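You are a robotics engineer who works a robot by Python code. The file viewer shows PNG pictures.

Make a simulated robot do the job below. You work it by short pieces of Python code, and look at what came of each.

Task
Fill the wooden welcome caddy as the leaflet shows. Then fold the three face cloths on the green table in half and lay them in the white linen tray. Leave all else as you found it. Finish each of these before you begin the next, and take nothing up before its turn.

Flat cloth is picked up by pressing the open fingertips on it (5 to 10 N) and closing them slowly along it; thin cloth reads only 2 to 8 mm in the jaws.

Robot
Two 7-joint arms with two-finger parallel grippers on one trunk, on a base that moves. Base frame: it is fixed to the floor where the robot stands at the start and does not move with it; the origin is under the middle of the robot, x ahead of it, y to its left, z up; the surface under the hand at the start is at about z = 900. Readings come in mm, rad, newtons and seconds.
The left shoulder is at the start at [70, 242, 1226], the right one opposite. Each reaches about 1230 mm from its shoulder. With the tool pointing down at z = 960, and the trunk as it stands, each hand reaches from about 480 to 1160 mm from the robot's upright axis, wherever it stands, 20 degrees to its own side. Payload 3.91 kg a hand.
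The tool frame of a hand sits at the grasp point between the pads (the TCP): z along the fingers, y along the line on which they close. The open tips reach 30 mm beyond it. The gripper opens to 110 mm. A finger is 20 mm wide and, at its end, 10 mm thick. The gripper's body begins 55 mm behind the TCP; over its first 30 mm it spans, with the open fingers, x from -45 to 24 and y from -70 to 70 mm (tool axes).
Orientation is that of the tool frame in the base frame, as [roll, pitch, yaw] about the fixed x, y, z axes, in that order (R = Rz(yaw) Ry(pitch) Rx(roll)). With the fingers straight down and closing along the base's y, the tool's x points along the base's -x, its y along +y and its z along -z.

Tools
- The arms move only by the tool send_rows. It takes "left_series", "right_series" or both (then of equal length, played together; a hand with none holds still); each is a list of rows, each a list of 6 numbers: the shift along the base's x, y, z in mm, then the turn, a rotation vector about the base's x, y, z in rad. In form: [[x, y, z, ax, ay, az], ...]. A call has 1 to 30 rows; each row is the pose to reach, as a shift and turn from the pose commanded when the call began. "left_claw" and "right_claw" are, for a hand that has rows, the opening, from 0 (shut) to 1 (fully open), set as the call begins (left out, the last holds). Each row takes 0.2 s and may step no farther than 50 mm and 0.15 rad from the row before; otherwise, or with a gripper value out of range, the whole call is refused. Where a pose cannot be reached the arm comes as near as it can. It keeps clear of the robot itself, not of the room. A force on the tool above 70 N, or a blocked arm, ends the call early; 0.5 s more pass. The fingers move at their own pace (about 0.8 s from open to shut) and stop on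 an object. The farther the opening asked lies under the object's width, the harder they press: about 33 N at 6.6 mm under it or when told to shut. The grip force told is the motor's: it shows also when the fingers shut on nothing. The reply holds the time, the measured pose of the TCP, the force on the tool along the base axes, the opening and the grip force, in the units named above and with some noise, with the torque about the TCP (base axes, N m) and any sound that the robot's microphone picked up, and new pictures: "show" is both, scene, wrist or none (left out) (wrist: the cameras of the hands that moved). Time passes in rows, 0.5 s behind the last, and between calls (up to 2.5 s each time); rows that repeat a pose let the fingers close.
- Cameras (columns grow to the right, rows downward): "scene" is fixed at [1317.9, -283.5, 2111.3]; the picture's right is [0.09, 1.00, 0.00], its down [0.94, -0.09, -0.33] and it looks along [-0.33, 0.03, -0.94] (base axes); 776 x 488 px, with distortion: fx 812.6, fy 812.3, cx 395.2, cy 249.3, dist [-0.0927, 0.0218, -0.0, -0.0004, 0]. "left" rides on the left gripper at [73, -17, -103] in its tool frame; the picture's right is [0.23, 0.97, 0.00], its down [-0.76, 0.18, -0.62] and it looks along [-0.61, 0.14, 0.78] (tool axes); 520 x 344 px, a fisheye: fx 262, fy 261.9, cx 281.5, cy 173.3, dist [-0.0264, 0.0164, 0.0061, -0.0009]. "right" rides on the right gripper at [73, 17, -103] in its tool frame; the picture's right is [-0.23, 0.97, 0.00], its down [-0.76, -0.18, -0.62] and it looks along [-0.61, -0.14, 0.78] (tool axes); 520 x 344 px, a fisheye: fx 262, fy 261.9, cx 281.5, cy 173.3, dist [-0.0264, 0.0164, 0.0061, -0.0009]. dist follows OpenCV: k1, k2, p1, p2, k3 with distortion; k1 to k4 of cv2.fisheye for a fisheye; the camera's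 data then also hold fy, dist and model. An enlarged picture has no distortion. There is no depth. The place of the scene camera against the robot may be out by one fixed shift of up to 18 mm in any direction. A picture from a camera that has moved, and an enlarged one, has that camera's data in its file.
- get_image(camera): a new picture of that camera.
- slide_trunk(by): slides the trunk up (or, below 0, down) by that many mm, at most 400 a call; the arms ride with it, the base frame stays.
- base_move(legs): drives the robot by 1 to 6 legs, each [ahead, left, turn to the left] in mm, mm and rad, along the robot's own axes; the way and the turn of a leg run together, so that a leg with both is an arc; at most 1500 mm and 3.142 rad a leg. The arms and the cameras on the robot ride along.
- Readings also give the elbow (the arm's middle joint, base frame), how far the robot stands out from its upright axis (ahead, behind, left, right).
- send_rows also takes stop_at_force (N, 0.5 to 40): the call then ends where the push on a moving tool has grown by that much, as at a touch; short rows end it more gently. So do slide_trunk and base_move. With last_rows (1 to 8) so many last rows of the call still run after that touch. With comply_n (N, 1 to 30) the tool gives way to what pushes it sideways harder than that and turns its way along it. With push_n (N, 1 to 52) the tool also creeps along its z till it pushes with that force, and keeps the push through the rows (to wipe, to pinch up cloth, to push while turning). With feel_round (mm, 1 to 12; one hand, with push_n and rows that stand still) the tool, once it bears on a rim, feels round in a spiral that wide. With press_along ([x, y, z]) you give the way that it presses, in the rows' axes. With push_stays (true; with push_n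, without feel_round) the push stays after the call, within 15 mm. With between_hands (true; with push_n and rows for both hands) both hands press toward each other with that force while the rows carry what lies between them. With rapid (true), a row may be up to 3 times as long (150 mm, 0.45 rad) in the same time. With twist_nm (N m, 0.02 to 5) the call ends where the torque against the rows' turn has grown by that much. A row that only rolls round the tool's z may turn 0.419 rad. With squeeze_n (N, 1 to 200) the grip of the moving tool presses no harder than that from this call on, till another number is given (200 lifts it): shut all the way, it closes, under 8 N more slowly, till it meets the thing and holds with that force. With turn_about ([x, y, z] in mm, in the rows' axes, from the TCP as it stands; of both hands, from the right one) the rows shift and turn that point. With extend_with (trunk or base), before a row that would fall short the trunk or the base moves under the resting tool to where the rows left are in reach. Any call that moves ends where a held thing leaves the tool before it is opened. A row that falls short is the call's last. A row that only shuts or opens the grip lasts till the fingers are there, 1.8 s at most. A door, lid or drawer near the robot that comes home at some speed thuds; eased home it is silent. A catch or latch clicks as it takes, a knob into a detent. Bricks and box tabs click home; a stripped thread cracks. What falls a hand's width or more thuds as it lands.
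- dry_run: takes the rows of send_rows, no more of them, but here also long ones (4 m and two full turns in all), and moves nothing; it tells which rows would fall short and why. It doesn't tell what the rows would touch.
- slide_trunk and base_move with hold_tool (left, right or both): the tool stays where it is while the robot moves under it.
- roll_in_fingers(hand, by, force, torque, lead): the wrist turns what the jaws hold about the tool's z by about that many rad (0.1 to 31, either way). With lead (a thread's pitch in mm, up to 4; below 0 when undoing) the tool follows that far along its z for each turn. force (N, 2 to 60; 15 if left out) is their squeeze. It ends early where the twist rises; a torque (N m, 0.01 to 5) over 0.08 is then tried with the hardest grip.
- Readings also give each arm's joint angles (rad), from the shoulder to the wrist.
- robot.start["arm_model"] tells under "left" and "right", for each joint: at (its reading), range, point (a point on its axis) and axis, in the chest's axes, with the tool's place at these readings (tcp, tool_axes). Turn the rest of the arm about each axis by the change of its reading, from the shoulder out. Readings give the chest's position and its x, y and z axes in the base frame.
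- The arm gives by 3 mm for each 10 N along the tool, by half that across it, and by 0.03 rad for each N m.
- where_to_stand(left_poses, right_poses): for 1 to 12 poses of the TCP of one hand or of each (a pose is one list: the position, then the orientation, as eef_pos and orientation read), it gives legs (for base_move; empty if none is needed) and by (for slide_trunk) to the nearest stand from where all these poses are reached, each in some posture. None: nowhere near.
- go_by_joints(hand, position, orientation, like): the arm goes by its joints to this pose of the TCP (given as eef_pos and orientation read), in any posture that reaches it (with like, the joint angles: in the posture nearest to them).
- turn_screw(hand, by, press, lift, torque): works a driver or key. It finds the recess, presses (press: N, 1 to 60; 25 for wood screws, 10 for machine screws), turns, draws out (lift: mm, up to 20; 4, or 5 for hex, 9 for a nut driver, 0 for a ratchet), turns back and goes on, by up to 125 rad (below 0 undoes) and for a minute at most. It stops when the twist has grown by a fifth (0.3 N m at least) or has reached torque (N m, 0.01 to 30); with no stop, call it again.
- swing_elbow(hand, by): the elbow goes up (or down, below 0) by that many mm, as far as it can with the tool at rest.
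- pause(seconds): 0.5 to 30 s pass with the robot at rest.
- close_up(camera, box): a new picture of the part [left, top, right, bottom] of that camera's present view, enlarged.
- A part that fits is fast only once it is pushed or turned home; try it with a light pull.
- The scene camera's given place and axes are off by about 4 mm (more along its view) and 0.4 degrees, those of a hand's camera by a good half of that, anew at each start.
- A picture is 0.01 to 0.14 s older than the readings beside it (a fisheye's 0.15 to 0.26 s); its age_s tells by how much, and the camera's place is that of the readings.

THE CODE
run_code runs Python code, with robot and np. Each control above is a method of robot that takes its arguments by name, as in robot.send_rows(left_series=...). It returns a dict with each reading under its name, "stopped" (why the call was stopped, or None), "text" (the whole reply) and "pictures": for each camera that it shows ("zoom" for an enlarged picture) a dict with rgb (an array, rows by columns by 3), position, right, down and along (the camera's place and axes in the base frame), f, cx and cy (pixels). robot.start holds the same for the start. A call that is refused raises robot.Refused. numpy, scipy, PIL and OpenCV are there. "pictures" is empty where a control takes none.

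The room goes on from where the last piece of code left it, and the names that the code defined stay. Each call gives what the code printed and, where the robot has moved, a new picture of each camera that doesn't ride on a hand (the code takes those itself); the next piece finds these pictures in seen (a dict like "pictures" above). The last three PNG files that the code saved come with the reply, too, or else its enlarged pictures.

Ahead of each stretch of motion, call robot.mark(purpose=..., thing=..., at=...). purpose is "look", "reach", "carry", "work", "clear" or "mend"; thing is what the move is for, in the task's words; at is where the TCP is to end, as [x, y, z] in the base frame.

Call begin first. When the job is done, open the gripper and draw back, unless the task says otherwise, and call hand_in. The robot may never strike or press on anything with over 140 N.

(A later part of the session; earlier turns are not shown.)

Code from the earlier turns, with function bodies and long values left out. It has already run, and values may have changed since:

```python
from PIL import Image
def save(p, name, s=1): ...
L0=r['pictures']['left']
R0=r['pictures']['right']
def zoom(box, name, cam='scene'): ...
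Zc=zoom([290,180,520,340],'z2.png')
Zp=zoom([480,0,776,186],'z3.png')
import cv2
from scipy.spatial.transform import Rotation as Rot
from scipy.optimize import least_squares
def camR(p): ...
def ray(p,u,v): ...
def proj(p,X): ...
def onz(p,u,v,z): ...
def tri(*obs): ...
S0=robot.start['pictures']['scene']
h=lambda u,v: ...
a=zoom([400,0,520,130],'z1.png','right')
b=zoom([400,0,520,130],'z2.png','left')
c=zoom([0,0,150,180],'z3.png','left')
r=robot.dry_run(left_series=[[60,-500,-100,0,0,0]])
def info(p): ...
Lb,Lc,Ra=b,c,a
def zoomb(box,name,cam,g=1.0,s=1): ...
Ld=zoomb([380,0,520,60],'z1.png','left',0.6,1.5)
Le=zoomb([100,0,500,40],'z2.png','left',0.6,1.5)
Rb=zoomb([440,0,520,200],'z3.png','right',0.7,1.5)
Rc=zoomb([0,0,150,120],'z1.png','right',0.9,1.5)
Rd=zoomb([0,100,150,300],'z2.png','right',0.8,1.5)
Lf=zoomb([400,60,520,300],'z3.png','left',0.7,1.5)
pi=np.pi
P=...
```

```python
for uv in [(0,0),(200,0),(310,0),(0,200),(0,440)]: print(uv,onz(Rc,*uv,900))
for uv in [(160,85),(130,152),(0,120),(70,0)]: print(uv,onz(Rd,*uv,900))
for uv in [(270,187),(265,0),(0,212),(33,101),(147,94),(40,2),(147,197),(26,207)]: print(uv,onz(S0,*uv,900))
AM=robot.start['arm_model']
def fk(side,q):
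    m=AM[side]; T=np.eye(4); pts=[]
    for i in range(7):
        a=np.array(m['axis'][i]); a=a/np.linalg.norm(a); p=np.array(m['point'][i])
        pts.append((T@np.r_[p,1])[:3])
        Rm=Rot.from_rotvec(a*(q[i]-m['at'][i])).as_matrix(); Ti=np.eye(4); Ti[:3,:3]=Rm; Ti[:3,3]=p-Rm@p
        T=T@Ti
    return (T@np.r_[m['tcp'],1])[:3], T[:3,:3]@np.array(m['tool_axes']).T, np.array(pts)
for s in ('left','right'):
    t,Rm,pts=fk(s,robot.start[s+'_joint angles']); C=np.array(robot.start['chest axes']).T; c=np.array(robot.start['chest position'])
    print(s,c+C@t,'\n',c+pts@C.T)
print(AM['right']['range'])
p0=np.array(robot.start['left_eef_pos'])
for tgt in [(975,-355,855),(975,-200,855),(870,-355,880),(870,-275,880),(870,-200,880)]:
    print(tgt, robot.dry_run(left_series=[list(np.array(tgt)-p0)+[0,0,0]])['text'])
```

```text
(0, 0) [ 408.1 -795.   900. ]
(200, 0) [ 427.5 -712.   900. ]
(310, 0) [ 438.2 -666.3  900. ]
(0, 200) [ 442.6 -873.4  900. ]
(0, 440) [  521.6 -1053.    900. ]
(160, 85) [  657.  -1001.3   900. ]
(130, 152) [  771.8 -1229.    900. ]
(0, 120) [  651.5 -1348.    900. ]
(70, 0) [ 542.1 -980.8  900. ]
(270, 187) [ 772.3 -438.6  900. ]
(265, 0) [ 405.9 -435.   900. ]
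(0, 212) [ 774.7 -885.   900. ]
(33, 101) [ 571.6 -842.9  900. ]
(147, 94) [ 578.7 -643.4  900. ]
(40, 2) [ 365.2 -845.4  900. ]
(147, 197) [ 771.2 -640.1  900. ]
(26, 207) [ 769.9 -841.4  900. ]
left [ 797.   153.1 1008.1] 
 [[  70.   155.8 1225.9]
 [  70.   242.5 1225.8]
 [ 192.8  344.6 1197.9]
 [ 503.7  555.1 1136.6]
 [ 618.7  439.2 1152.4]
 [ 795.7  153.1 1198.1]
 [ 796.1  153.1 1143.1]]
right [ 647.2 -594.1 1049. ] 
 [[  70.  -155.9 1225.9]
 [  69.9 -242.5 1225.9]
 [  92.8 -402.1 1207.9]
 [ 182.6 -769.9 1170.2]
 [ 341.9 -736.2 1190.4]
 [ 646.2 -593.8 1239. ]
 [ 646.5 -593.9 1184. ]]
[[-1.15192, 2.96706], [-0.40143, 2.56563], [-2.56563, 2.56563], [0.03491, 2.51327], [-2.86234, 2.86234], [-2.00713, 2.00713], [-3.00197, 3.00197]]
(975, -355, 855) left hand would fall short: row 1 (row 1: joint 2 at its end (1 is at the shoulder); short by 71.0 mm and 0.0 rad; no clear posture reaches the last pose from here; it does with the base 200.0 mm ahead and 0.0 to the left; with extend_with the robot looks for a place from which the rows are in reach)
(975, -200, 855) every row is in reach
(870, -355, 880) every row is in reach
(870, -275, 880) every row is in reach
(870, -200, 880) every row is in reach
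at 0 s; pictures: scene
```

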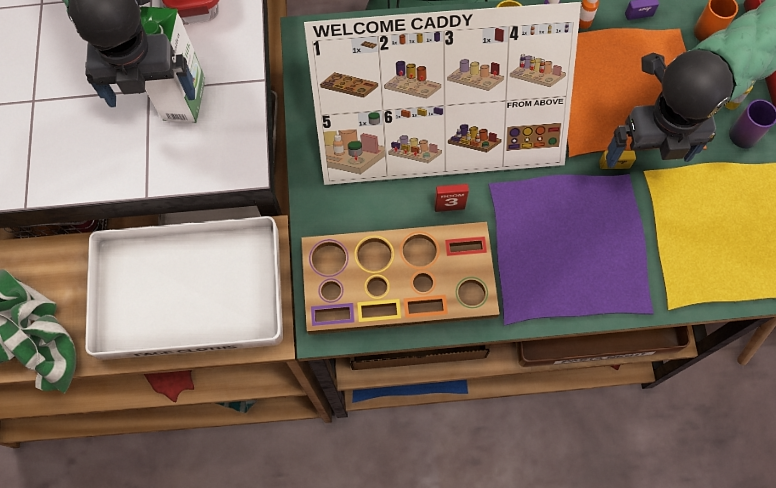

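```python
from scipy.spatial.transform import Slerp
from scipy.interpolate import PchipInterpolator
RD=Rot.from_matrix(np.diag([-1.,1,-1]))
def ori(yaw_deg,tilt=None):
    r=Rot.from_euler('z',yaw_deg,degrees=True)*RD
    return r if tilt is None else Rot.from_rotvec(np.radians(tilt))*r
ST={'last':robot.start}
CMD={s:(np.array(robot.start[s+'_eef_pos'],float),Rot.from_euler('xyz',robot.start[s+'_orientation'])) for s in ('left','right')}
def meas(s):
    r=ST['last']; return np.array(r[s+'_eef_pos'],float),Rot.from_euler('xyz',r[s+'_orientation'])
def sync(*ss):
    for s in ss or ('left','right'): CMD[s]=meas(s)
def report(r,ss=('left',)):
    ST['last']=r
    print('t',r['clock'],'stopped:',r['stopped'],'chest z',r['chest position'][2],'base',r['robot x, y, heading'])
    for s in ss:
        p,R=meas(s); e=np.degrees((R*CMD[s][1].inv()).as_rotvec())
        print(' ',s,'pos',p,'err',p-CMD[s][0],'rot err',e,'F',r[s+'_force'],'T',r[s+'_ft_torque'],'open',r[s+'_opening'],'grip',r[s+'_finger_force'],'elbow',r[s+'_elbow'],'q',r[s+'_joint angles'])
    known=('left_','right_','clock','trunk travel','robot x','stands out','chest ')
    ex=[l for l in r['text'].split('\n') if not l.startswith(known)]
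    if ex: print('  >>',ex)
def curve(start,wps,blend=60):
    # dense polyline with rounded corners; wps: list of (pos,Rot or None)
    P=[np.array(start[0],float)]+[np.array(w[0],float) for w in wps]
    Rs=[start[1]]+[w[1] for w in wps]
    n=len(P); pts=[P[0]]; par=[0.]
    def line(a,b,ta,tb):
        for t in np.linspace(0,1,30)[1:]: pts.append(a+(b-a)*t); par.append(ta+(tb-ta)*t)
    cur=P[0]; ct=0.
    for i in range(1,n-1):
        l0=np.linalg.norm(P[i]-P[i-1]); l1=np.linalg.norm(P[i+1]-P[i])
        bl=wps[i-1][2] if len(wps[i-1])>2 else blend
        b0=min(bl,l0*0.5)/max(l0,1e-6); b1=min(bl,l1*0.5)/max(l1,1e-6)
        a=P[i]+(P[i-1]-P[i])*b0; c=P[i]+(P[i+1]-P[i])*b1
        line(cur,a,ct,i-b0)
        for t in np.linspace(0,1,30)[1:]:
            pts.append((1-t)**2*a+2*t*(1-t)*P[i]+t*t*c); par.append((1-t)**2*(i-b0)+2*t*(1-t)*i+t*t*(i+b1))
        cur=c; ct=i+b1
    line(cur,P[-1],ct,n-1)
    pts=np.array(pts); par=np.array(par)
    s=np.r_[0,np.cumsum(np.linalg.norm(np.diff(pts,axis=0),axis=1))]+par*1e-3
    if Rs[-1] is None: Rs[-1]=[r for r in Rs if r is not None][-1]
    ks=[i for i in range(n) if Rs[i] is not None]
    sl=Slerp(np.interp(ks,par,s),Rot.concatenate([Rs[i] for i in ks]))
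    rr=sl(np.clip(s,0,np.interp(ks[-1],par,s)))
    return pts,rr
def sample(pts,rr,v=42,w=0.12,n=None,ease=True):
    c=np.maximum(np.linalg.norm(np.diff(pts,axis=0),axis=1)/v,(rr[1:]*rr[:-1].inv()).magnitude()/w)+1e-9
    c=np.r_[0,np.cumsum(c)]; tot=c[-1]
    if n is None: n=int(np.ceil(tot+(1.5 if ease else 0)-1e-6))
    n=max(n,1)
    k=np.arange(n)+0.5
    sp=np.minimum(1,np.minimum(k+0.2,n-k)/1.6) if ease else np.ones(n)
    u=np.cumsum(sp)/sp.sum()*tot
    u=np.clip(u,0,tot)
    return np.stack([np.interp(u,c,pts[:,j]) for j in range(3)],1), Slerp(c,rr)(u)
def torows(s,P,R):
    p0,R0_=CMD[s]; rv=(R*R0_.inv()).as_rotvec()
    return [[round(float(x),2) for x in P[i]-p0]+[round(float(x),4) for x in rv[i]] for i in range(len(P))]
def plan(left=None,right=None,v=42,w=0.12,blend=60,n=None,ease=True):
    cs={s:curve(CMD[s],wp,blend) for s,wp in (('left',left),('right',right)) if wp}
    if n is None: n=max(len(sample(*c,v,w,None,ease)[0]) for c in cs.values())
    return {s:sample(*c,v,w,n,ease) for s,c in cs.items()}
def dry(**k):
    pl=plan(**k); n=len(next(iter(pl.values()))[0]); idx=np.unique(np.linspace(0,n-1,min(n,30)).round().astype(int))
    t=robot.dry_run(**{s+'_series':torows(s,P[idx],R[idx]) for s,(P,R) in pl.items()})['text']; print('dry',n,'rows:',t); return t=='every row is in reach'
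def play(pl,lc=None,rc=None,quiet=False,**kw):
    n=len(next(iter(pl.values()))[0]); nch=int(np.ceil(n/30)); 
    for ch in np.array_split(np.arange(n),nch):
        a={s+'_series':torows(s,P[ch],R[ch]) for s,(P,R) in pl.items()}
        if lc is not None: a['left_claw']=float(lc)/110
        if rc is not None: a['right_claw']=float(rc)/110
        r=robot.send_rows(**a,**kw); ST['last']=r
        for s,(P,R) in pl.items(): CMD[s]=(P[ch[-1]].copy(),R[int(ch[-1])])
        if not quiet or r['stopped']: report(r,tuple(pl))
        if r['stopped']:
            sync(*pl); break
    return r
def go(left=None,right=None,v=42,w=0.12,blend=60,n=None,ease=True,lc=None,rc=None,**kw):
    return play(plan(left,right,v,w,blend,n,ease),lc,rc,**kw)
def hold(sides=('left',),n=1,lc=None,rc=None,**kw):
    return play({s:(np.tile(CMD[s][0],(n,1)),Rot.concatenate([CMD[s][1]]*n)) for s in sides},lc,rc,**kw)
VIEWS={}
def cz(cam,box,key=None):
    p=robot.close_up(camera=cam,box=[int(round(x)) for x in box])['pictures']['zoom']; p['cam']=cam
    if cam!='scene': p['tcp']=meas(cam)
    if key: VIEWS[key]=p
    return p
def show(p,name,g=0.7,s=1):
    im=Image.fromarray((255*(np.asarray(p['rgb'])/255.)**g).astype(np.uint8))
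    if s!=1: im=im.resize((int(im.width*s),int(im.height*s)),Image.LANCZOS)
    im.save(name)
def img(cam,key=None):
    p=robot.get_image(camera=cam)['pictures'][cam]; p['cam']=cam
    if cam!='scene': p['tcp']=meas(cam)
    if key: VIEWS[key]=p
    return p
# keep sharp start views for calibration before moving
for i,b in enumerate([[0,40,110,170],[60,0,200,100],[230,0,380,90],[220,120,340,220],[430,0,520,110],[130,80,210,200],[330,120,420,220]]): cz('left',b,'L0_%d'%i)
for i,b in enumerate([[430,110,520,210],[430,30,520,120],[130,120,220,220]]): cz('right',b,'R0_%d'%i)
for k,p,s in (('L0',L0,'left'),('Lb',Lb,'left'),('Lc',Lc,'left'),('Ld',Ld,'left'),('Le',Le,'left'),('Ra',Ra,'right'),('Rb',Rb,'right'),('R0',R0,'right')):
    p['cam']=s; p['tcp']=meas(s); VIEWS[k]=p
for i,b in enumerate([[590,95,719,176],[75,40,204,121]]): cz('scene',b,'S0_%d'%i)
show(VIEWS['S0_0'],'z1.png',0.8); show(VIEWS['S0_1'],'z2.png',0.8); show(VIEWS['L0_0'],'z3.png',0.7,1.5)
print(dry(left=[((698,412,985),ori(10))],right=[((680,-598,1140),None),((670,-560,1220),None),((620,-340,1240),ori(0))]))
```

```text
dry 12 rows: every row is in reach
True
at 0 s; pictures: scene, z1.png, z2.png, z3.png
```

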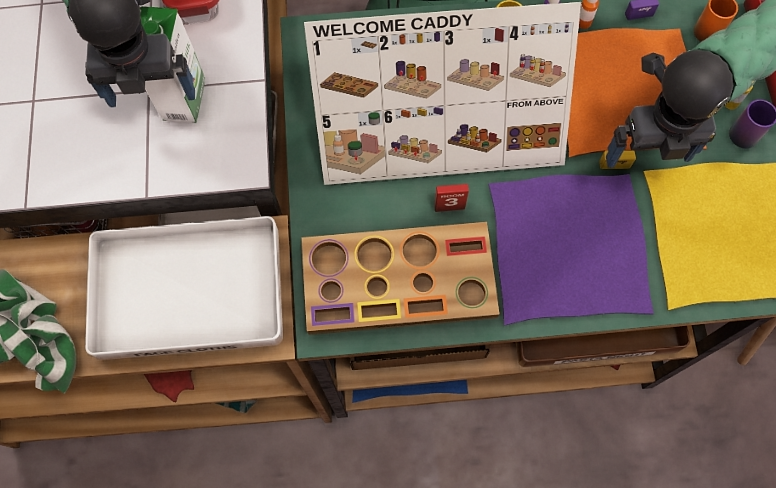

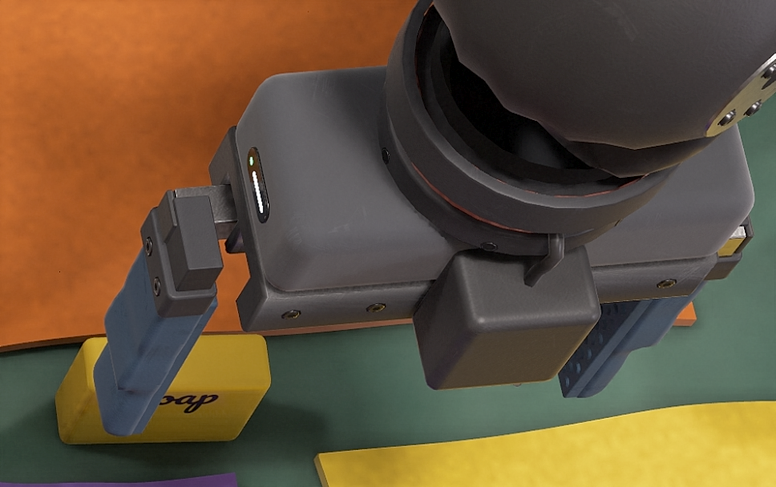

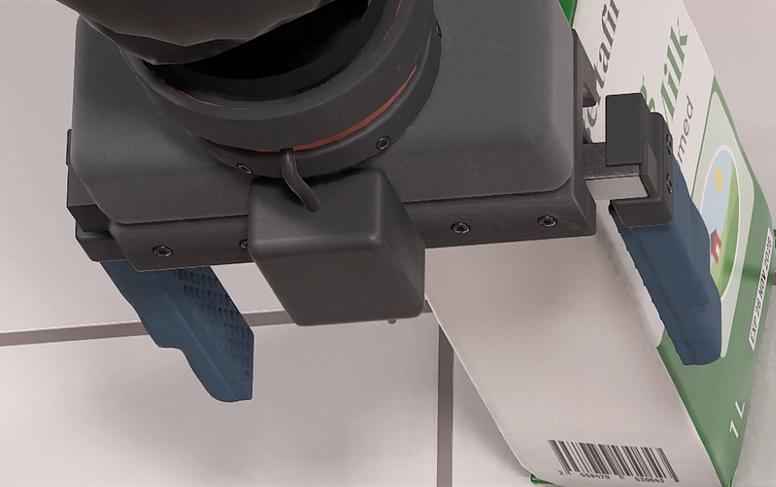

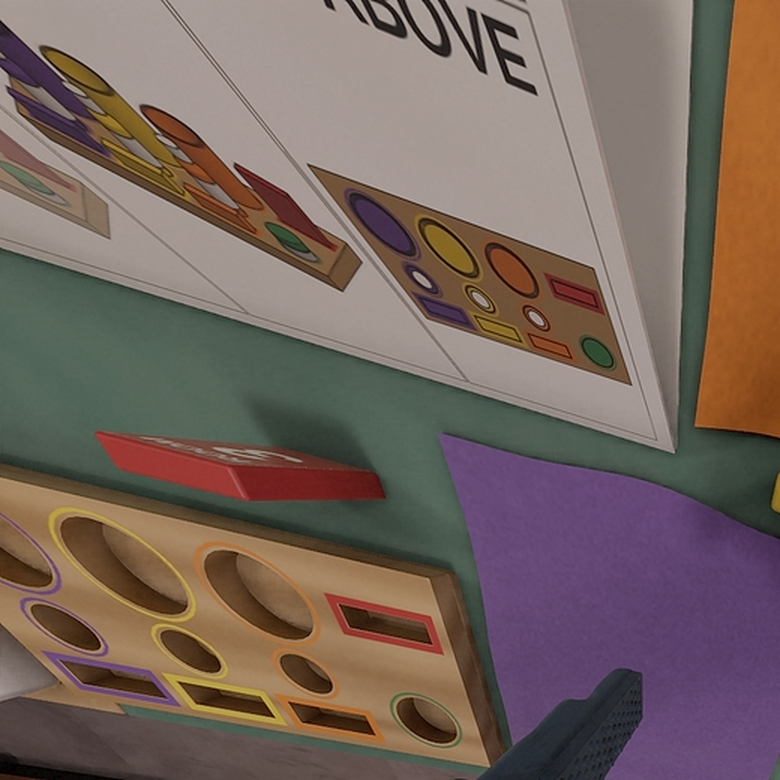

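```python
def ony(p,u,v,y):
    o,d=ray(p,u,v); return o+d*(y-o[1])/d[1]
def onx(p,u,v,x):
    o,d=ray(p,u,v); return o+d*(x-o[0])/d[0]
e1=onz(Lb,352,350,800); e2=onz(Lb,440,245,800); print('box bottom edge',e1,e2)
print('top edge',ony(Lb,418,378,e1[1]),ony(Lb,519,245,e1[1]))
print('cup rim',tri((Lb,333,401),(Zp,731,297)))
print('bottle top',tri((Lb,470,257),(Lb,470,257)) if False else ony(Lb,470,257,397))
print('jar top',ony(Lb,490,90,385))
print('card top', tri((VIEWS['L0_0'],95/1.5,433/1.5),(Zc,484,20)), tri((VIEWS['L0_0'],234/1.5,467/1.5),(Zc,578,11)))
```

```text
box bottom edge [644.9 479.1 800. ] [583.8 473.9 800. ]
top edge [662.7 479.1 859.1] [591.5 479.1 840. ]
cup rim (array([690.7, 422.5, 866.8]), [0.7, 0.7])
bottle top [625.8 397.  887.8]
jar top [558.8 385.  838.5]
card top (array([ 783.1, -167.7,  877.6]), [3.1, 3.1]) (array([ 782.5, -116.1,  877.2]), [3.0, 3.0])
at 0 s; pictures: none, as the robot has not moved
```

```python
robot.mark(purpose='reach',thing='purple cup',at=[696,416,865])
r=robot.slide_trunk(by=80); ST['last']=r; sync(); report(r,('left','right'))
r=go(left=[((696,416,975),ori(10))],right=[((680,-595,1200),None),((620,-340,1290),ori(0))],lc=84)
p=img('left','L1'); show(p,'z1.png',0.7,2)
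q=img('right','R1'); show(q,'z2.png',0.8,2)
```

```text
t 1.6 stopped: None chest z 1304.5 base [-1.2, -0.1, -0.006]
  left pos [ 805.7  150.4 1080.5] err [0. 0. 0.] rot err [0. 0. 0.] F [-0.2, 0.2, 0.0] T [-0.03, -0.02, 0.0] open 110.0 grip 0.1 elbow [504.0, 555.0, 1216.0] q [1.347, 0.681, -1.319, 1.731, 1.412, -1.702, 1.018]
  right pos [ 656.2 -597.1 1121.8] err [0. 0. 0.] rot err [0. 0. 0.] F [-0.5, 0.2, 0.1] T [-0.03, -0.07, 0.0] open 110.0 grip 0.0 elbow [182.0, -770.0, 1250.0] q [0.904, 1.391, -0.796, 1.878, 1.497, -1.712, 0.436]
t 4.6 stopped: None chest z 1306.1 base [-1.1, -0.1, -0.006]
  left pos [694.7 416.5 977.6] err [-1.3  0.5  2.6] rot err [-0.2 -0.3  0. ] F [-0.1, 0.0, 0.0] T [0.0, 0.01, 0.01] open 84.0 grip 0.0 elbow [295.0, 728.0, 1218.0] q [1.155, 1.175, -1.323, 1.934, 1.368, -1.487, 0.922]
  right pos [ 619.3 -339.1 1292.6] err [-0.7  0.9  2.6] rot err [-0.1  0.1  0. ] F [0.0, 0.2, 0.1] T [-0.04, 0.0, 0.0] open 110.0 grip 0.1 elbow [330.0, -718.0, 1316.0] q [1.546, 1.134, -1.157, 2.117, 1.766, -1.906, 1.014]
  >> ["left joints allow a turn about the tool's z of: [3.84, -2.094]", "right joints allow a turn about the tool's z of: [1.92, -4.014]"]
at 5 s; pictures: scene, z1.png, z2.png
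```

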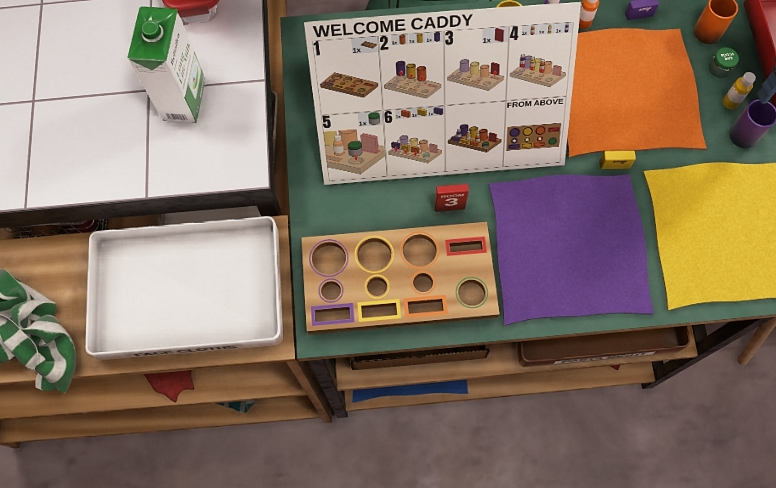

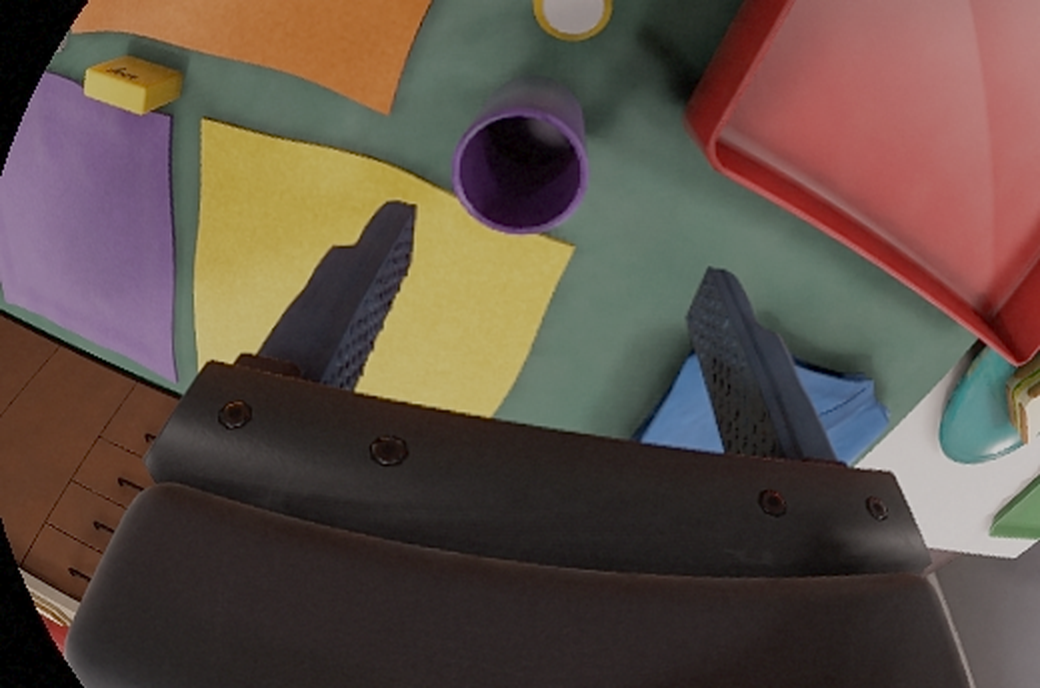

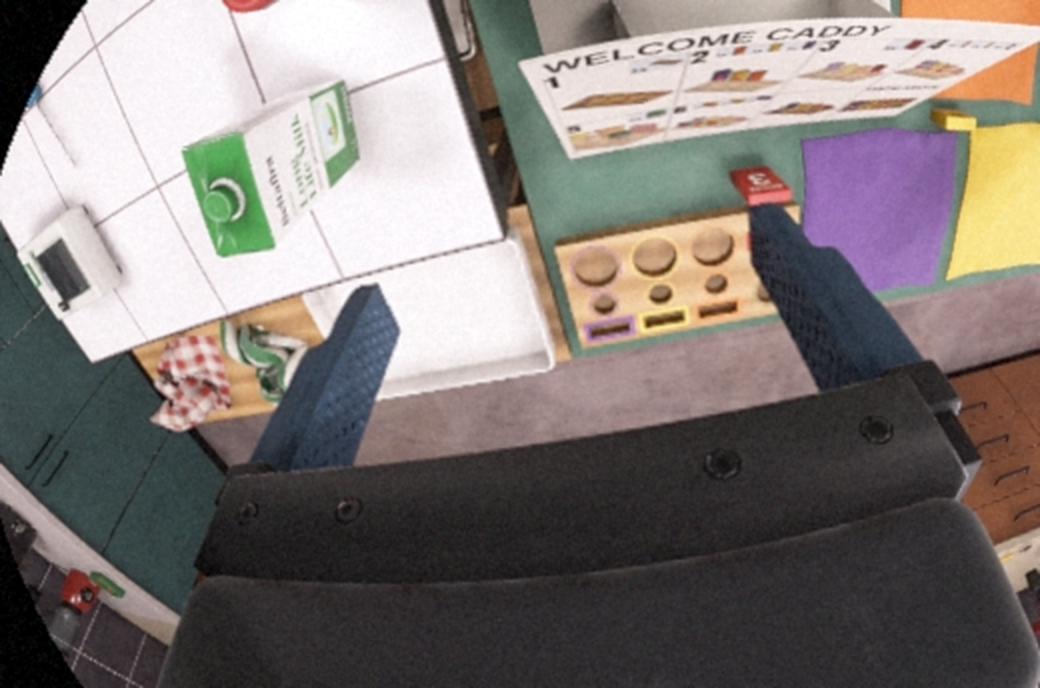

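```python
r=robot.get_image(camera='left'); print([k for k in r], r['text'][:300])
print(VIEWS['L1']['position'], r['pictures']['left']['position'], VIEWS['L1']['age_s'])
S1=img('scene','S1')
show(cz('right',[130,0,400,60],'R1_back'),'z1.png',0.8,1.5)
show(cz('right',[330,0,520,80],'R1_back2'),'z2.png',0.8,1.5)
show(cz('left',[130,0,400,60],'L1_back'),'z3.png',0.6,1.5)
```

```text
['stopped', 'text', 'taken', 'pictures'] taken
[ 623.6  388.1 1079.8] [ 623.6  388.1 1079.8] 0.177
at 5 s; pictures: z1.png, z2.png, z3.png
```

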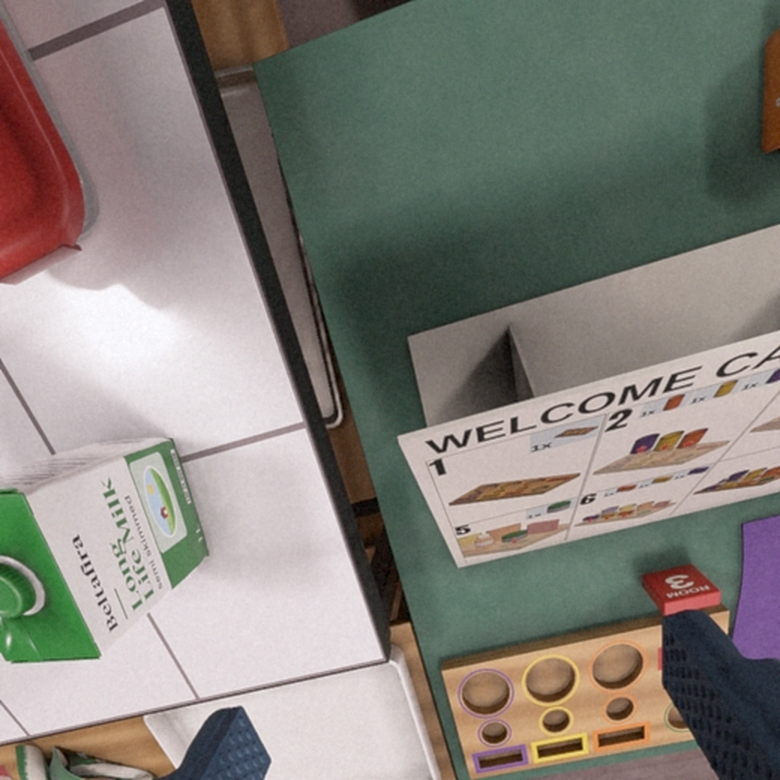

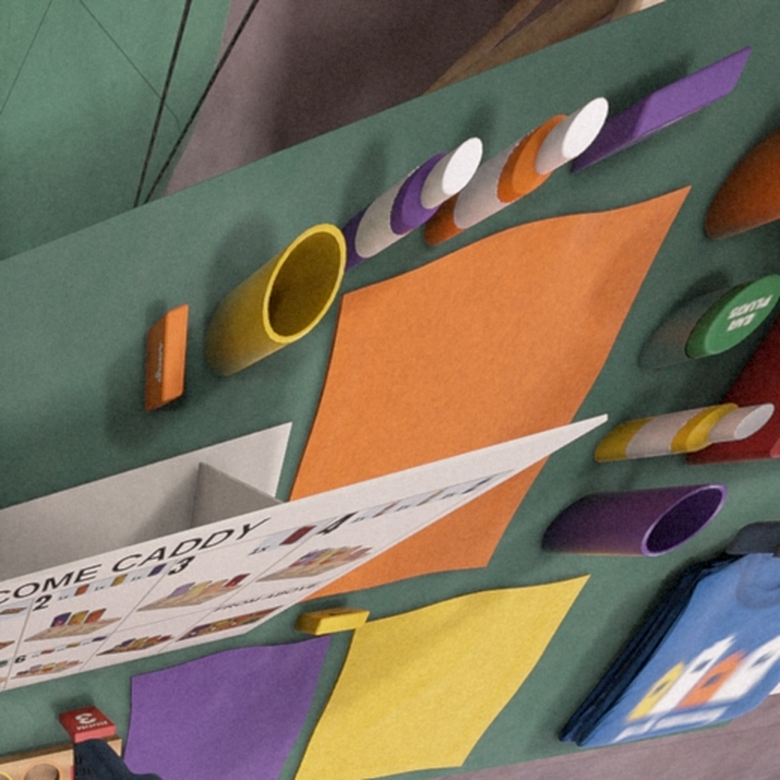

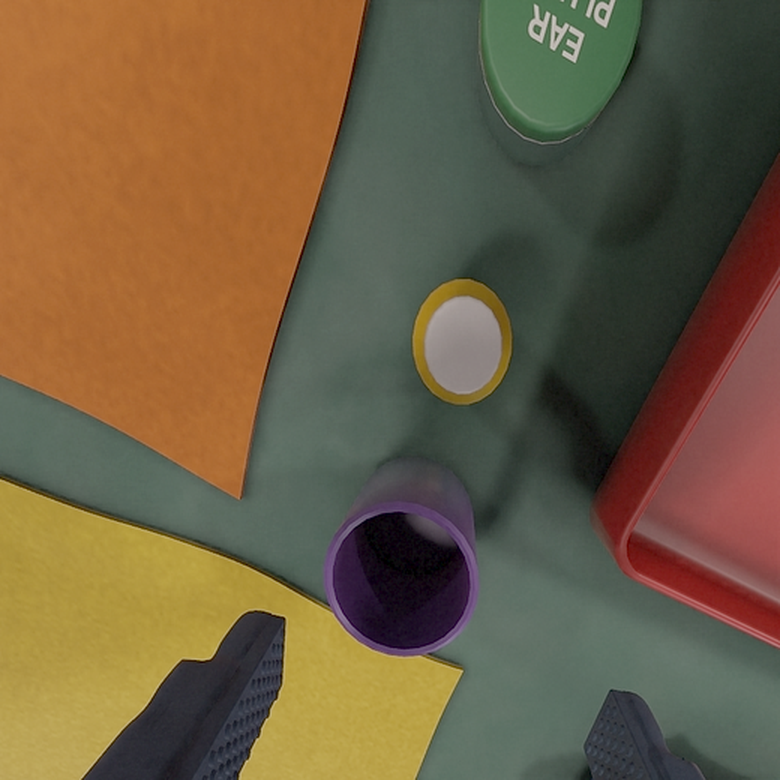

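```python
pb=VIEWS['R1_back']
print('counter edge top',onz(pb,160/1.5,0,900),'table corner',onz(pb,255/1.5,66/1.5,800),'counter corner',onz(pb,388/1.5,662/1.5,900))
for i,b in enumerate([[40,0,330,20],[0,0,200,20],[200,0,520,20]]):
    try:
        p=cz('right',b,'R1_w%d'%i); show(p,'z%d.png'%(i+1),0.7,1.5); print(p['f'],p['cx'],p['cy'],onz(p,260,0,900))
    except Exception as e: print(e)
```

```text
counter edge top [ 373.9 -443.3  900. ] table corner [ 378.1 -419.7  800. ] counter corner [ 776. -439.  900.]
219.6 470.8 470.8 [ 253.9 -486.   900. ]
293.1 628.3 628.3 [ 238.  -553.7  900. ]
205.5 79.2 440.4 [352.7 -67.  900. ]
at 5 s; pictures: z1.png, z2.png, z3.png
```

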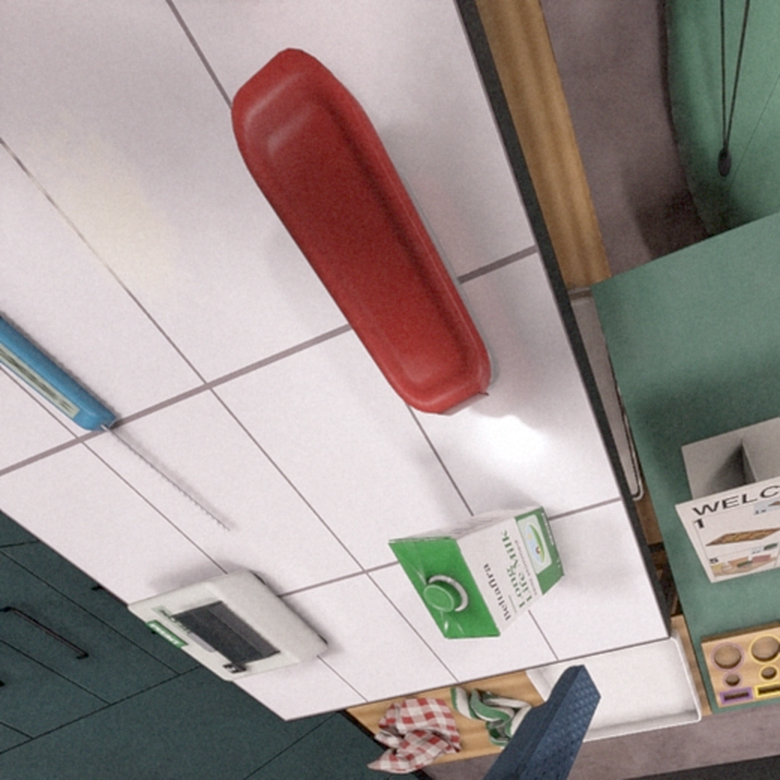

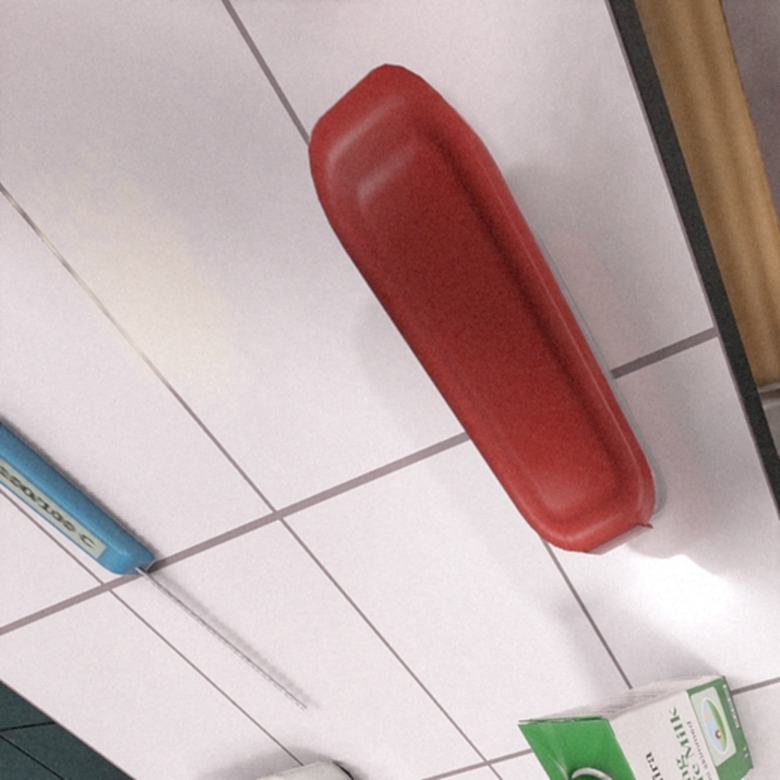

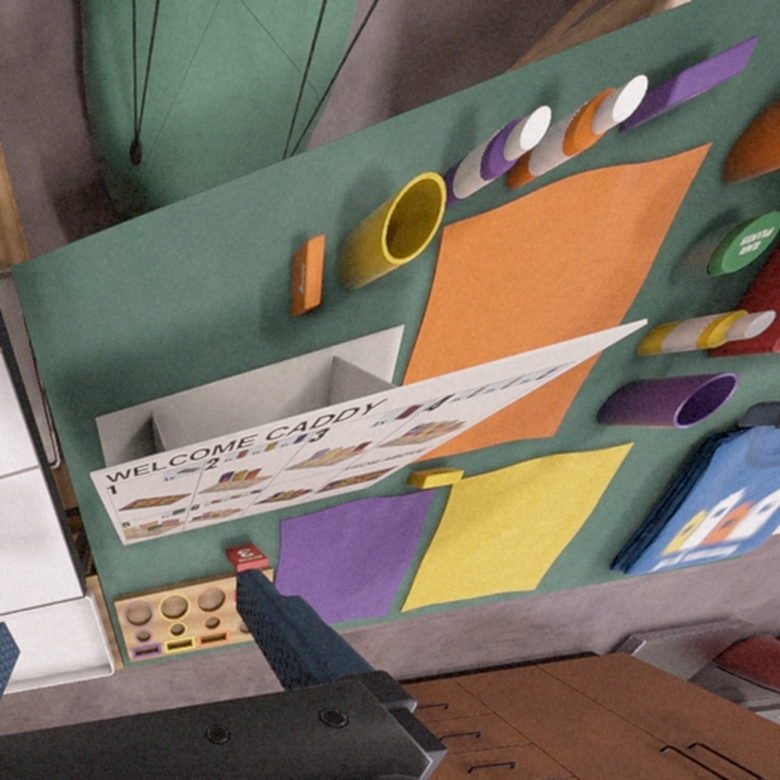

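```python
p=VIEWS['R1_w2']
for z in (0,150,300):
    print(z,[onz(p,u/1.5,v/1.5,z)[:2] for u,v in [(80,0),(86,100),(100,170),(125,215),(295,155),(330,90),(355,0)]])
p0_=VIEWS['R1_w0']
for z in (150,300,500): print('low shelf edge',z,onz(p0_,540/1.5,0,z),onz(p0_,610/1.5,275/1.5,z))
print('edge',onz(p0_,455/1.5,0,900))
print('leaflet top R',tri((VIEWS['R1_back'],398/1.5,437/1.5),(S1,305,21)),'L',tri((VIEWS['R1_back2'],607/1.5,415/1.5),(S1,581,3)))
pq=VIEWS['R1_back2']
for n,uv,z in [('or soap',(177,350),835),('yel cup',(305,280),877),('pur bottle',(462,166),888),('or bottle',(585,126),888),('pur soap',(695,92),835),('jar',(750,310),840)]:
    print(n,onz(pq,uv[0]/1.5,uv[1]/1.5,z))
OFF=np.array([9.1,-3.3,-6.8])
def arm_pose(side,q,base,chest_z):
    x,y,th=base; Rz=Rot.from_euler('z',th).as_matrix()
    C=Rz@np.array(robot.start['chest axes']).T; c=np.array([x,y,0])+Rz@np.array([11.7,-3.1,0])+[0,0,chest_z]
    t,Rm,pts=fk(side,q); return c+C@t+Rz@OFF, C@Rm, c+pts@C.T
def ik(side,pos,R,base,chest_z,q0,elbow_z=None,w=0.5):
    lo,hi=np.array(AM[side]['range']).T
    def f(q):
        t,Rm,pts=arm_pose(side,q,base,chest_z)
        e=np.r_[t-pos,300*(Rot.from_matrix(Rm)*R.inv()).as_rotvec(),w*(q-q0)]
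        return e if elbow_z is None else np.r_[e,0.05*(pts[3][2]-elbow_z)]
    s=least_squares(f,np.clip(q0,lo+1e-3,hi-1e-3),bounds=(lo,hi)); t,Rm,pts=arm_pose(side,s.x,base,chest_z)
    return s.x,np.linalg.norm(t-pos),pts
np.set_printoptions(precision=2)
qn=np.array(ST['last']['left_joint angles'])
for base in [(40,-130,0),(40,-110,-0.25),(20,-110,-0.4)]:
  for cz_ in (1305,):
    print(base,cz_)
    for pos,yw in [((975,-355,850),-90),((870,-355,865),-90),((450,0,865),0),((450,0,970),0),((470,-60,835),0),((470,-60,940),0),((470,400,865),0),((895,-605,850),-90)]:
        q,e,pts=ik('left',np.array(pos,float),ori(yw),base,cz_,qn,1220); print('  ',pos,round(e,1),q,pts[3].round())
np.set_printoptions(precision=1)
```

```text
0 [array([-152.4, -247.3]), array([ -42.2, -267.5]), array([  55.5, -260. ]), array([ 136.8, -212.6]), array([147. , 221.9]), array([ 76.7, 291.6]), array([-17.6, 325.1])]
150 [array([ -77.2, -255.4]), array([  21.1, -273.4]), array([ 108.3, -266.7]), array([ 180.9, -224.4]), array([190. , 163.3]), array([127.3, 225.5]), array([ 43.1, 255.4])]
300 [array([  -2. , -263.5]), array([  84.5, -279.3]), array([ 161.2, -273.4]), array([ 225. , -236.3]), array([233. , 104.8]), array([177.8, 159.5]), array([103.8, 185.8])]
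low shelf edge 150 [-128.5 -472.3  150. ] [ 187.  -475.1  150. ]
low shelf edge 300 [ -47.1 -454.3  300. ] [ 230.4 -456.7  300. ]
low shelf edge 500 [  61.4 -430.2  500. ] [ 288.2 -432.2  500. ]
edge [ 264.5 -441.   900. ]
leaflet top R (array([ 579.9, -355.7, 1072.3]), [1.7, 1.7]) L (array([ 579.1,   70.9, 1061.2]), [3.3, 3.3])
or soap [469. -72. 835.]
yel cup [460.9  -0.5 877. ]
pur bottle [435.9  80.3 888. ]
or bottle [437.9 150.6 888. ]
pur soap [429.1 266.  835. ]
jar [557.4 393.6 840. ]
(40, -130, 0) 1305
   (975, -355, 850) 0.0 [ 1.44 -0.19 -2.03  0.67  1.84 -1.2  -0.72] [ 628.  -24. 1219.]
   (870, -355, 865) 0.0 [ 1.43 -0.01 -1.86  1.14  1.56 -1.25 -0.39] [ 645.   71. 1220.]
   (450, 0, 865) 0.0 [ 1.4   0.79 -2.07  2.45  1.   -1.29  1.77] [ 506.  474. 1219.]
   (450, 0, 970) 14.5 [ 1.36  0.85 -1.76  2.51  1.23 -1.49  1.69] [ 486.  494. 1219.]
   (470, -60, 835) 0.0 [ 1.43  0.61 -2.12  2.34  1.02 -1.22  1.87] [ 565.  396. 1219.]
   (470, -60, 940) 0.0 [ 1.4   0.69 -1.85  2.45  1.18 -1.43  1.8 ] [ 542.  430. 1220.]
   (470, 400, 865) 0.1 [ 2.04  1.73 -2.57  2.25  1.16 -1.22  0.63] [  67.  650. 1248.]
   (895, -605, 850) 54.6 [ 1.24 -0.4  -1.58  0.62  1.29 -1.29 -0.52] [ 569. -133. 1151.]
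(40, -110, -0.25) 1305
   (975, -355, 850) 0.0 [ 1.43  0.18 -1.89  0.97  1.65 -1.21 -0.53] [ 699.   37. 1219.]
   (870, -355, 865) 0.0 [ 1.42  0.3  -1.82  1.33  1.5  -1.25 -0.26] [ 704.   98. 1220.]
   (450, 0, 865) 11.1 [ 1.35  1.01 -2.09  2.51  0.93 -1.28  1.88] [ 572.  459. 1219.]
   (450, 0, 970) 52.4 [ 1.29  1.05 -1.72  2.51  1.27 -1.48  1.73] [ 558.  474. 1216.]
   (470, -60, 835) 0.0 [ 1.4   0.83 -2.15  2.43  0.93 -1.23  2.01] [ 631.  378. 1219.]
   (470, -60, 940) 14.1 [ 1.36  0.91 -1.85  2.51  1.16 -1.43  1.9 ] [ 609.  412. 1219.]
   (470, 400, 865) 0.0 [ 1.8   2.13 -2.3   2.32  1.1  -1.28  0.56] [  42.  628. 1221.]
   (895, -605, 850) 0.5 [ 1.38 -0.4  -2.24  0.29  2.1  -1.24 -0.66] [ 569. -240. 1191.]
(20, -110, -0.4) 1305
   (975, -355, 850) 0.0 [ 1.42  0.39 -1.85  1.06  1.61 -1.21 -0.49] [ 714.   47. 1219.]
   (870, -355, 865) 0.0 [ 1.41  0.49 -1.79  1.39  1.48 -1.26 -0.24] [ 715.  103. 1220.]
   (450, 0, 865) 21.5 [ 1.23  1.21 -1.99  2.51  0.92 -1.27  1.83] [ 561.  461. 1218.]
   (450, 0, 970) 63.6 [ 1.08  1.25 -1.51  2.51  1.27 -1.48  1.67] [ 542.  478. 1211.]
   (470, -60, 835) 0.0 [ 1.35  1.03 -2.12  2.46  0.89 -1.23  1.99] [ 626.  381. 1219.]
   (470, -60, 940) 27.2 [ 1.28  1.1  -1.78  2.51  1.16 -1.42  1.86] [ 605.  411. 1218.]
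   (470, 400, 865) 0.0 [ 1.75  2.33 -2.23  2.3   1.11 -1.28  0.49] [  29.  599. 1220.]
   (895, -605, 850) 0.0 [ 1.44 -0.12 -2.08  0.58  1.93 -1.19 -0.51] [ 628. -206. 1218.]
at 5 s; pictures: none, as the robot has not moved
```

```python
from scipy import ndimage as ndi
def box_at(cam,X,half):
    base=img(cam); uv=proj(base,X)[0]; W,H=(776,488) if cam=='scene' else (520,344)
    hx=half*(1.59 if cam=='scene' else 1)
    u=np.clip(uv[0],hx,W-hx); v=np.clip(uv[1],half,H-half)
    return [u-hx,v-half,u+hx,v+half]
def look(cam,X,half,key=None): return cz(cam,box_at(cam,X,half),key)
def circ(c,r,a0=0,a1=360,n=72):
    a=np.radians(np.linspace(a0,a1,n,endpoint=False)); return np.c_[c[0]+r*np.cos(a),c[1]+r*np.sin(a),np.full(n,c[2])]
def draw(p,curves,name,g=0.7,s=2,crop=None,col=(0,255,255)):
    im=(255*(np.asarray(p['rgb'])/255.)**g).astype(np.uint8); im=cv2.resize(im,None,fx=s,fy=s,interpolation=cv2.INTER_CUBIC)
    for X in curves:
        for u,v in proj(p,X): 
            if abs(u)<5000 and abs(v)<5000: cv2.circle(im,(int(round((u+.5)*s-.5)),int(round((v+.5)*s-.5))),1,col,-1)
    if crop: im=im[int(crop[1]*s):int(crop[3]*s),int(crop[0]*s):int(crop[2]*s)]
    if name: Image.fromarray(im).save(name)
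    return im
def ortho(p,z,x0,x1,y0,y1,res=0.5,g=0.7,grid=10):
    xs=np.arange(x0,x1,res); ys=np.arange(y0,y1,res); XX,YY=np.meshgrid(xs,ys,indexing='ij')
    uv=proj(p,np.c_[XX.ravel(),YY.ravel(),np.full(XX.size,z)]).astype(np.float32)
    im=cv2.remap(np.asarray(p['rgb']).astype(np.uint8),uv[:,0].reshape(XX.shape),uv[:,1].reshape(XX.shape),cv2.INTER_CUBIC)
    im=(255*(im/255.)**g).astype(np.uint8)
    if grid:
        ov=im.copy()
        for x in np.arange(np.ceil(x0/grid)*grid,x1,grid):
            i=int(round((x-x0)/res)); cv2.line(ov,(0,i),(im.shape[1],i),(255,255,255),1)
        for y in np.arange(np.ceil(y0/grid)*grid,y1,grid):
            j=int(round((y-y0)/res)); cv2.line(ov,(j,0),(j,im.shape[0]),(255,255,255),1)
        im=cv2.addWeighted(im,0.8,ov,0.2,0); st=grid*int(np.ceil(38*res/grid))
        for x in np.arange(np.ceil(x0/st)*st,x1,st): cv2.putText(im,'%d'%x,(0,int((x-x0)/res)+4),0,0.38,(0,255,255),1)
        for y in np.arange(np.ceil(y0/st)*st,y1,st): cv2.putText(im,'%d'%y,(int((y-y0)/res)-12,10),0,0.38,(0,255,255),1)
    return im
def sv(name,*ims):
    H=max(i.shape[0] for i in ims); Image.fromarray(np.hstack([np.pad(i,((0,H-i.shape[0]),(0,4),(0,0))) for i in ims])).save(name)
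def edges(p,X,Xout,rng,thr=4,mode=None):
    # X: curve points; Xout: same points pushed outward. returns edge pixels, normals, ok
    if '_s' not in p: p['_s']=ndi.gaussian_filter(255*(np.asarray(p['rgb'],float)/255)**0.7,(0.8,0.8,0))
    a=proj(p,X); tng=np.gradient(a,axis=0); n=np.c_[tng[:,1],-tng[:,0]]; n/=np.linalg.norm(n,axis=1,keepdims=True)+1e-9
    n*=np.sign(((proj(p,Xout)-a)*n).sum(1))[:,None]
    t=np.arange(-rng-1,rng+1.01,0.25); U=a[:,None,:]+t[None,:,None]*n[:,None,:]
    I=np.stack([ndi.map_coordinates(p['_s'][...,k],[U[...,1],U[...,0]],order=1,mode='nearest') for k in range(3)],-1)
    D=(I[:,4:]-I[:,:-4]); tt=t[2:-2]
    G=np.linalg.norm(D,axis=-1) if mode is None else D@np.array(mode,float)
    G=ndi.gaussian_filter1d(G,1.5,axis=1); k=G.argmax(1); gm=G.max(1)
    H,W=p['_s'].shape[:2]; e=a+tt[k][:,None]*n
    ok=(gm>thr)&(k>0)&(k<len(tt)-1)&(e[:,0]>2)&(e[:,0]<W-3)&(e[:,1]>2)&(e[:,1]<H-3)
    return e,n,ok
def fit(model,x0,rngs=(8,4,2.5),prior=None,thr=4,verbose=True):
    # model(x) -> list of (pic, X, Xout, mode)
    x=np.array(x0,float)
    for rng in rngs:
        E=[edges(p,X,Xo,rng,thr,m) for p,X,Xo,m in model(x)]
        def f(x):
            out=[((proj(p,X)-e)*n).sum(1)[ok] for (p,X,Xo,m),(e,n,ok) in zip(model(x),E)]
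            if prior is not None: out.append(np.asarray(prior(x),float))
            return np.concatenate(out)
        s=least_squares(f,x,loss='cauchy',f_scale=max(0.5,rng/5),diff_step=None); x=s.x
    if verbose: print('fit',np.round(x,2).tolist(),'n',[int(e[2].sum()) for e in E],'med res px %.2f'%np.median(np.abs(s.fun)))
    return x
c1=look('left',[698,414,877],45,'L1_cup')
sv('z1.png',ortho(c1,877,650,750,365,465,0.2),ortho(VIEWS['L0_4'],877,650,750,365,465,0.2))
sv('z2.png',draw(c1,[],None,s=1),draw(VIEWS['L0_4'],[],None,s=1))
```

```text
at 5 s; pictures: z1.png, z2.png
```

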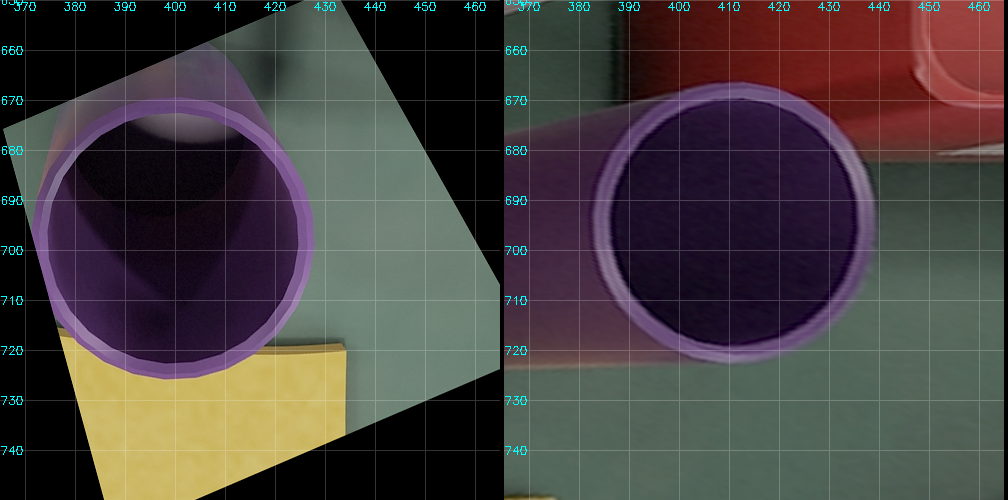

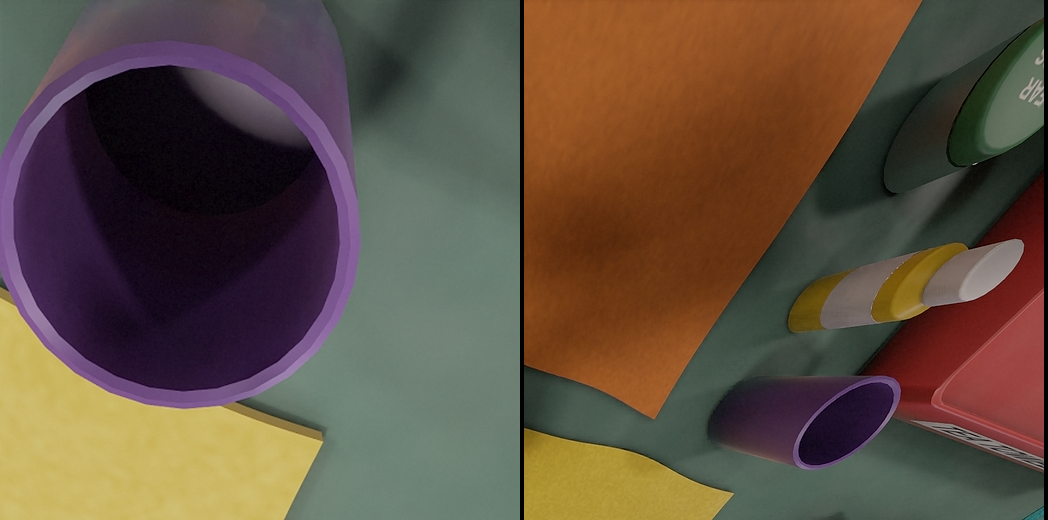

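```python
def cupmodel(ps):
    return lambda x:[(p,circ(x[:3],x[3]),circ(x[:3],x[3]+1),(0.6,0.5,0.6)) for p in ps]
xc=fit(cupmodel([c1,VIEWS['L0_4']]),[695.5,399.5,886.5,24],rngs=(14,6,3))
sv('z1.png',draw(c1,[circ(xc,xc[3])],None,s=1),draw(VIEWS['L0_4'],[circ(xc,xc[3])],None,s=1))
# corner features
F={'orFL':(718,323,801),'yelBR':(754,206,801),'purBL':(759,180,801),'yelBL':(755,452,801),'orFR':(717,76,801),'purFL':(1013,172,801),'yelFR':(1009,198,801),'purBR':(755,-68,801)}
def best(prefix,X):
    bs=None
    for k,p in VIEWS.items():
        if k.startswith(prefix):
            u,v=proj(p,X)[0]; H,W=p['rgb'].shape[:2]
            if 12<u<W-12 and 12<v<H-12:
                sc=np.linalg.norm(proj(p,np.array(X)+[1,0,0])[0]-[u,v])*np.linalg.norm(proj(p,np.array(X)+[0,1,0])[0]-[u,v])
                if bs is None or sc>bs[0]: bs=(sc,k)
    return bs and bs[1]
rows=[]
for pre,cam in (('L0',None),('L1','left'),('R1','right'),('S1','scene')):
    row=[]
    for n,X in F.items():
        if cam:
            try: look(cam,X,41 if cam=='scene' else 44,pre+'_'+n)
            except Exception as e: pass
        k=best(pre,X)
        row.append(ortho(VIEWS[k],801,X[0]-20,X[0]+20,X[1]-20,X[1]+20,0.2,grid=5) if k else np.zeros((200,200,3),np.uint8))
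    rows.append(np.hstack([np.pad(i[:200,:200],((0,3),(0,3),(0,0))) for i in row]))
Image.fromarray(np.vstack(rows)).save('z2.png')
```

```text
fit [694.33, 398.99, 885.88, 23.92] n [67, 61] med res px 0.44
at 5 s; pictures: z1.png, z2.png
```

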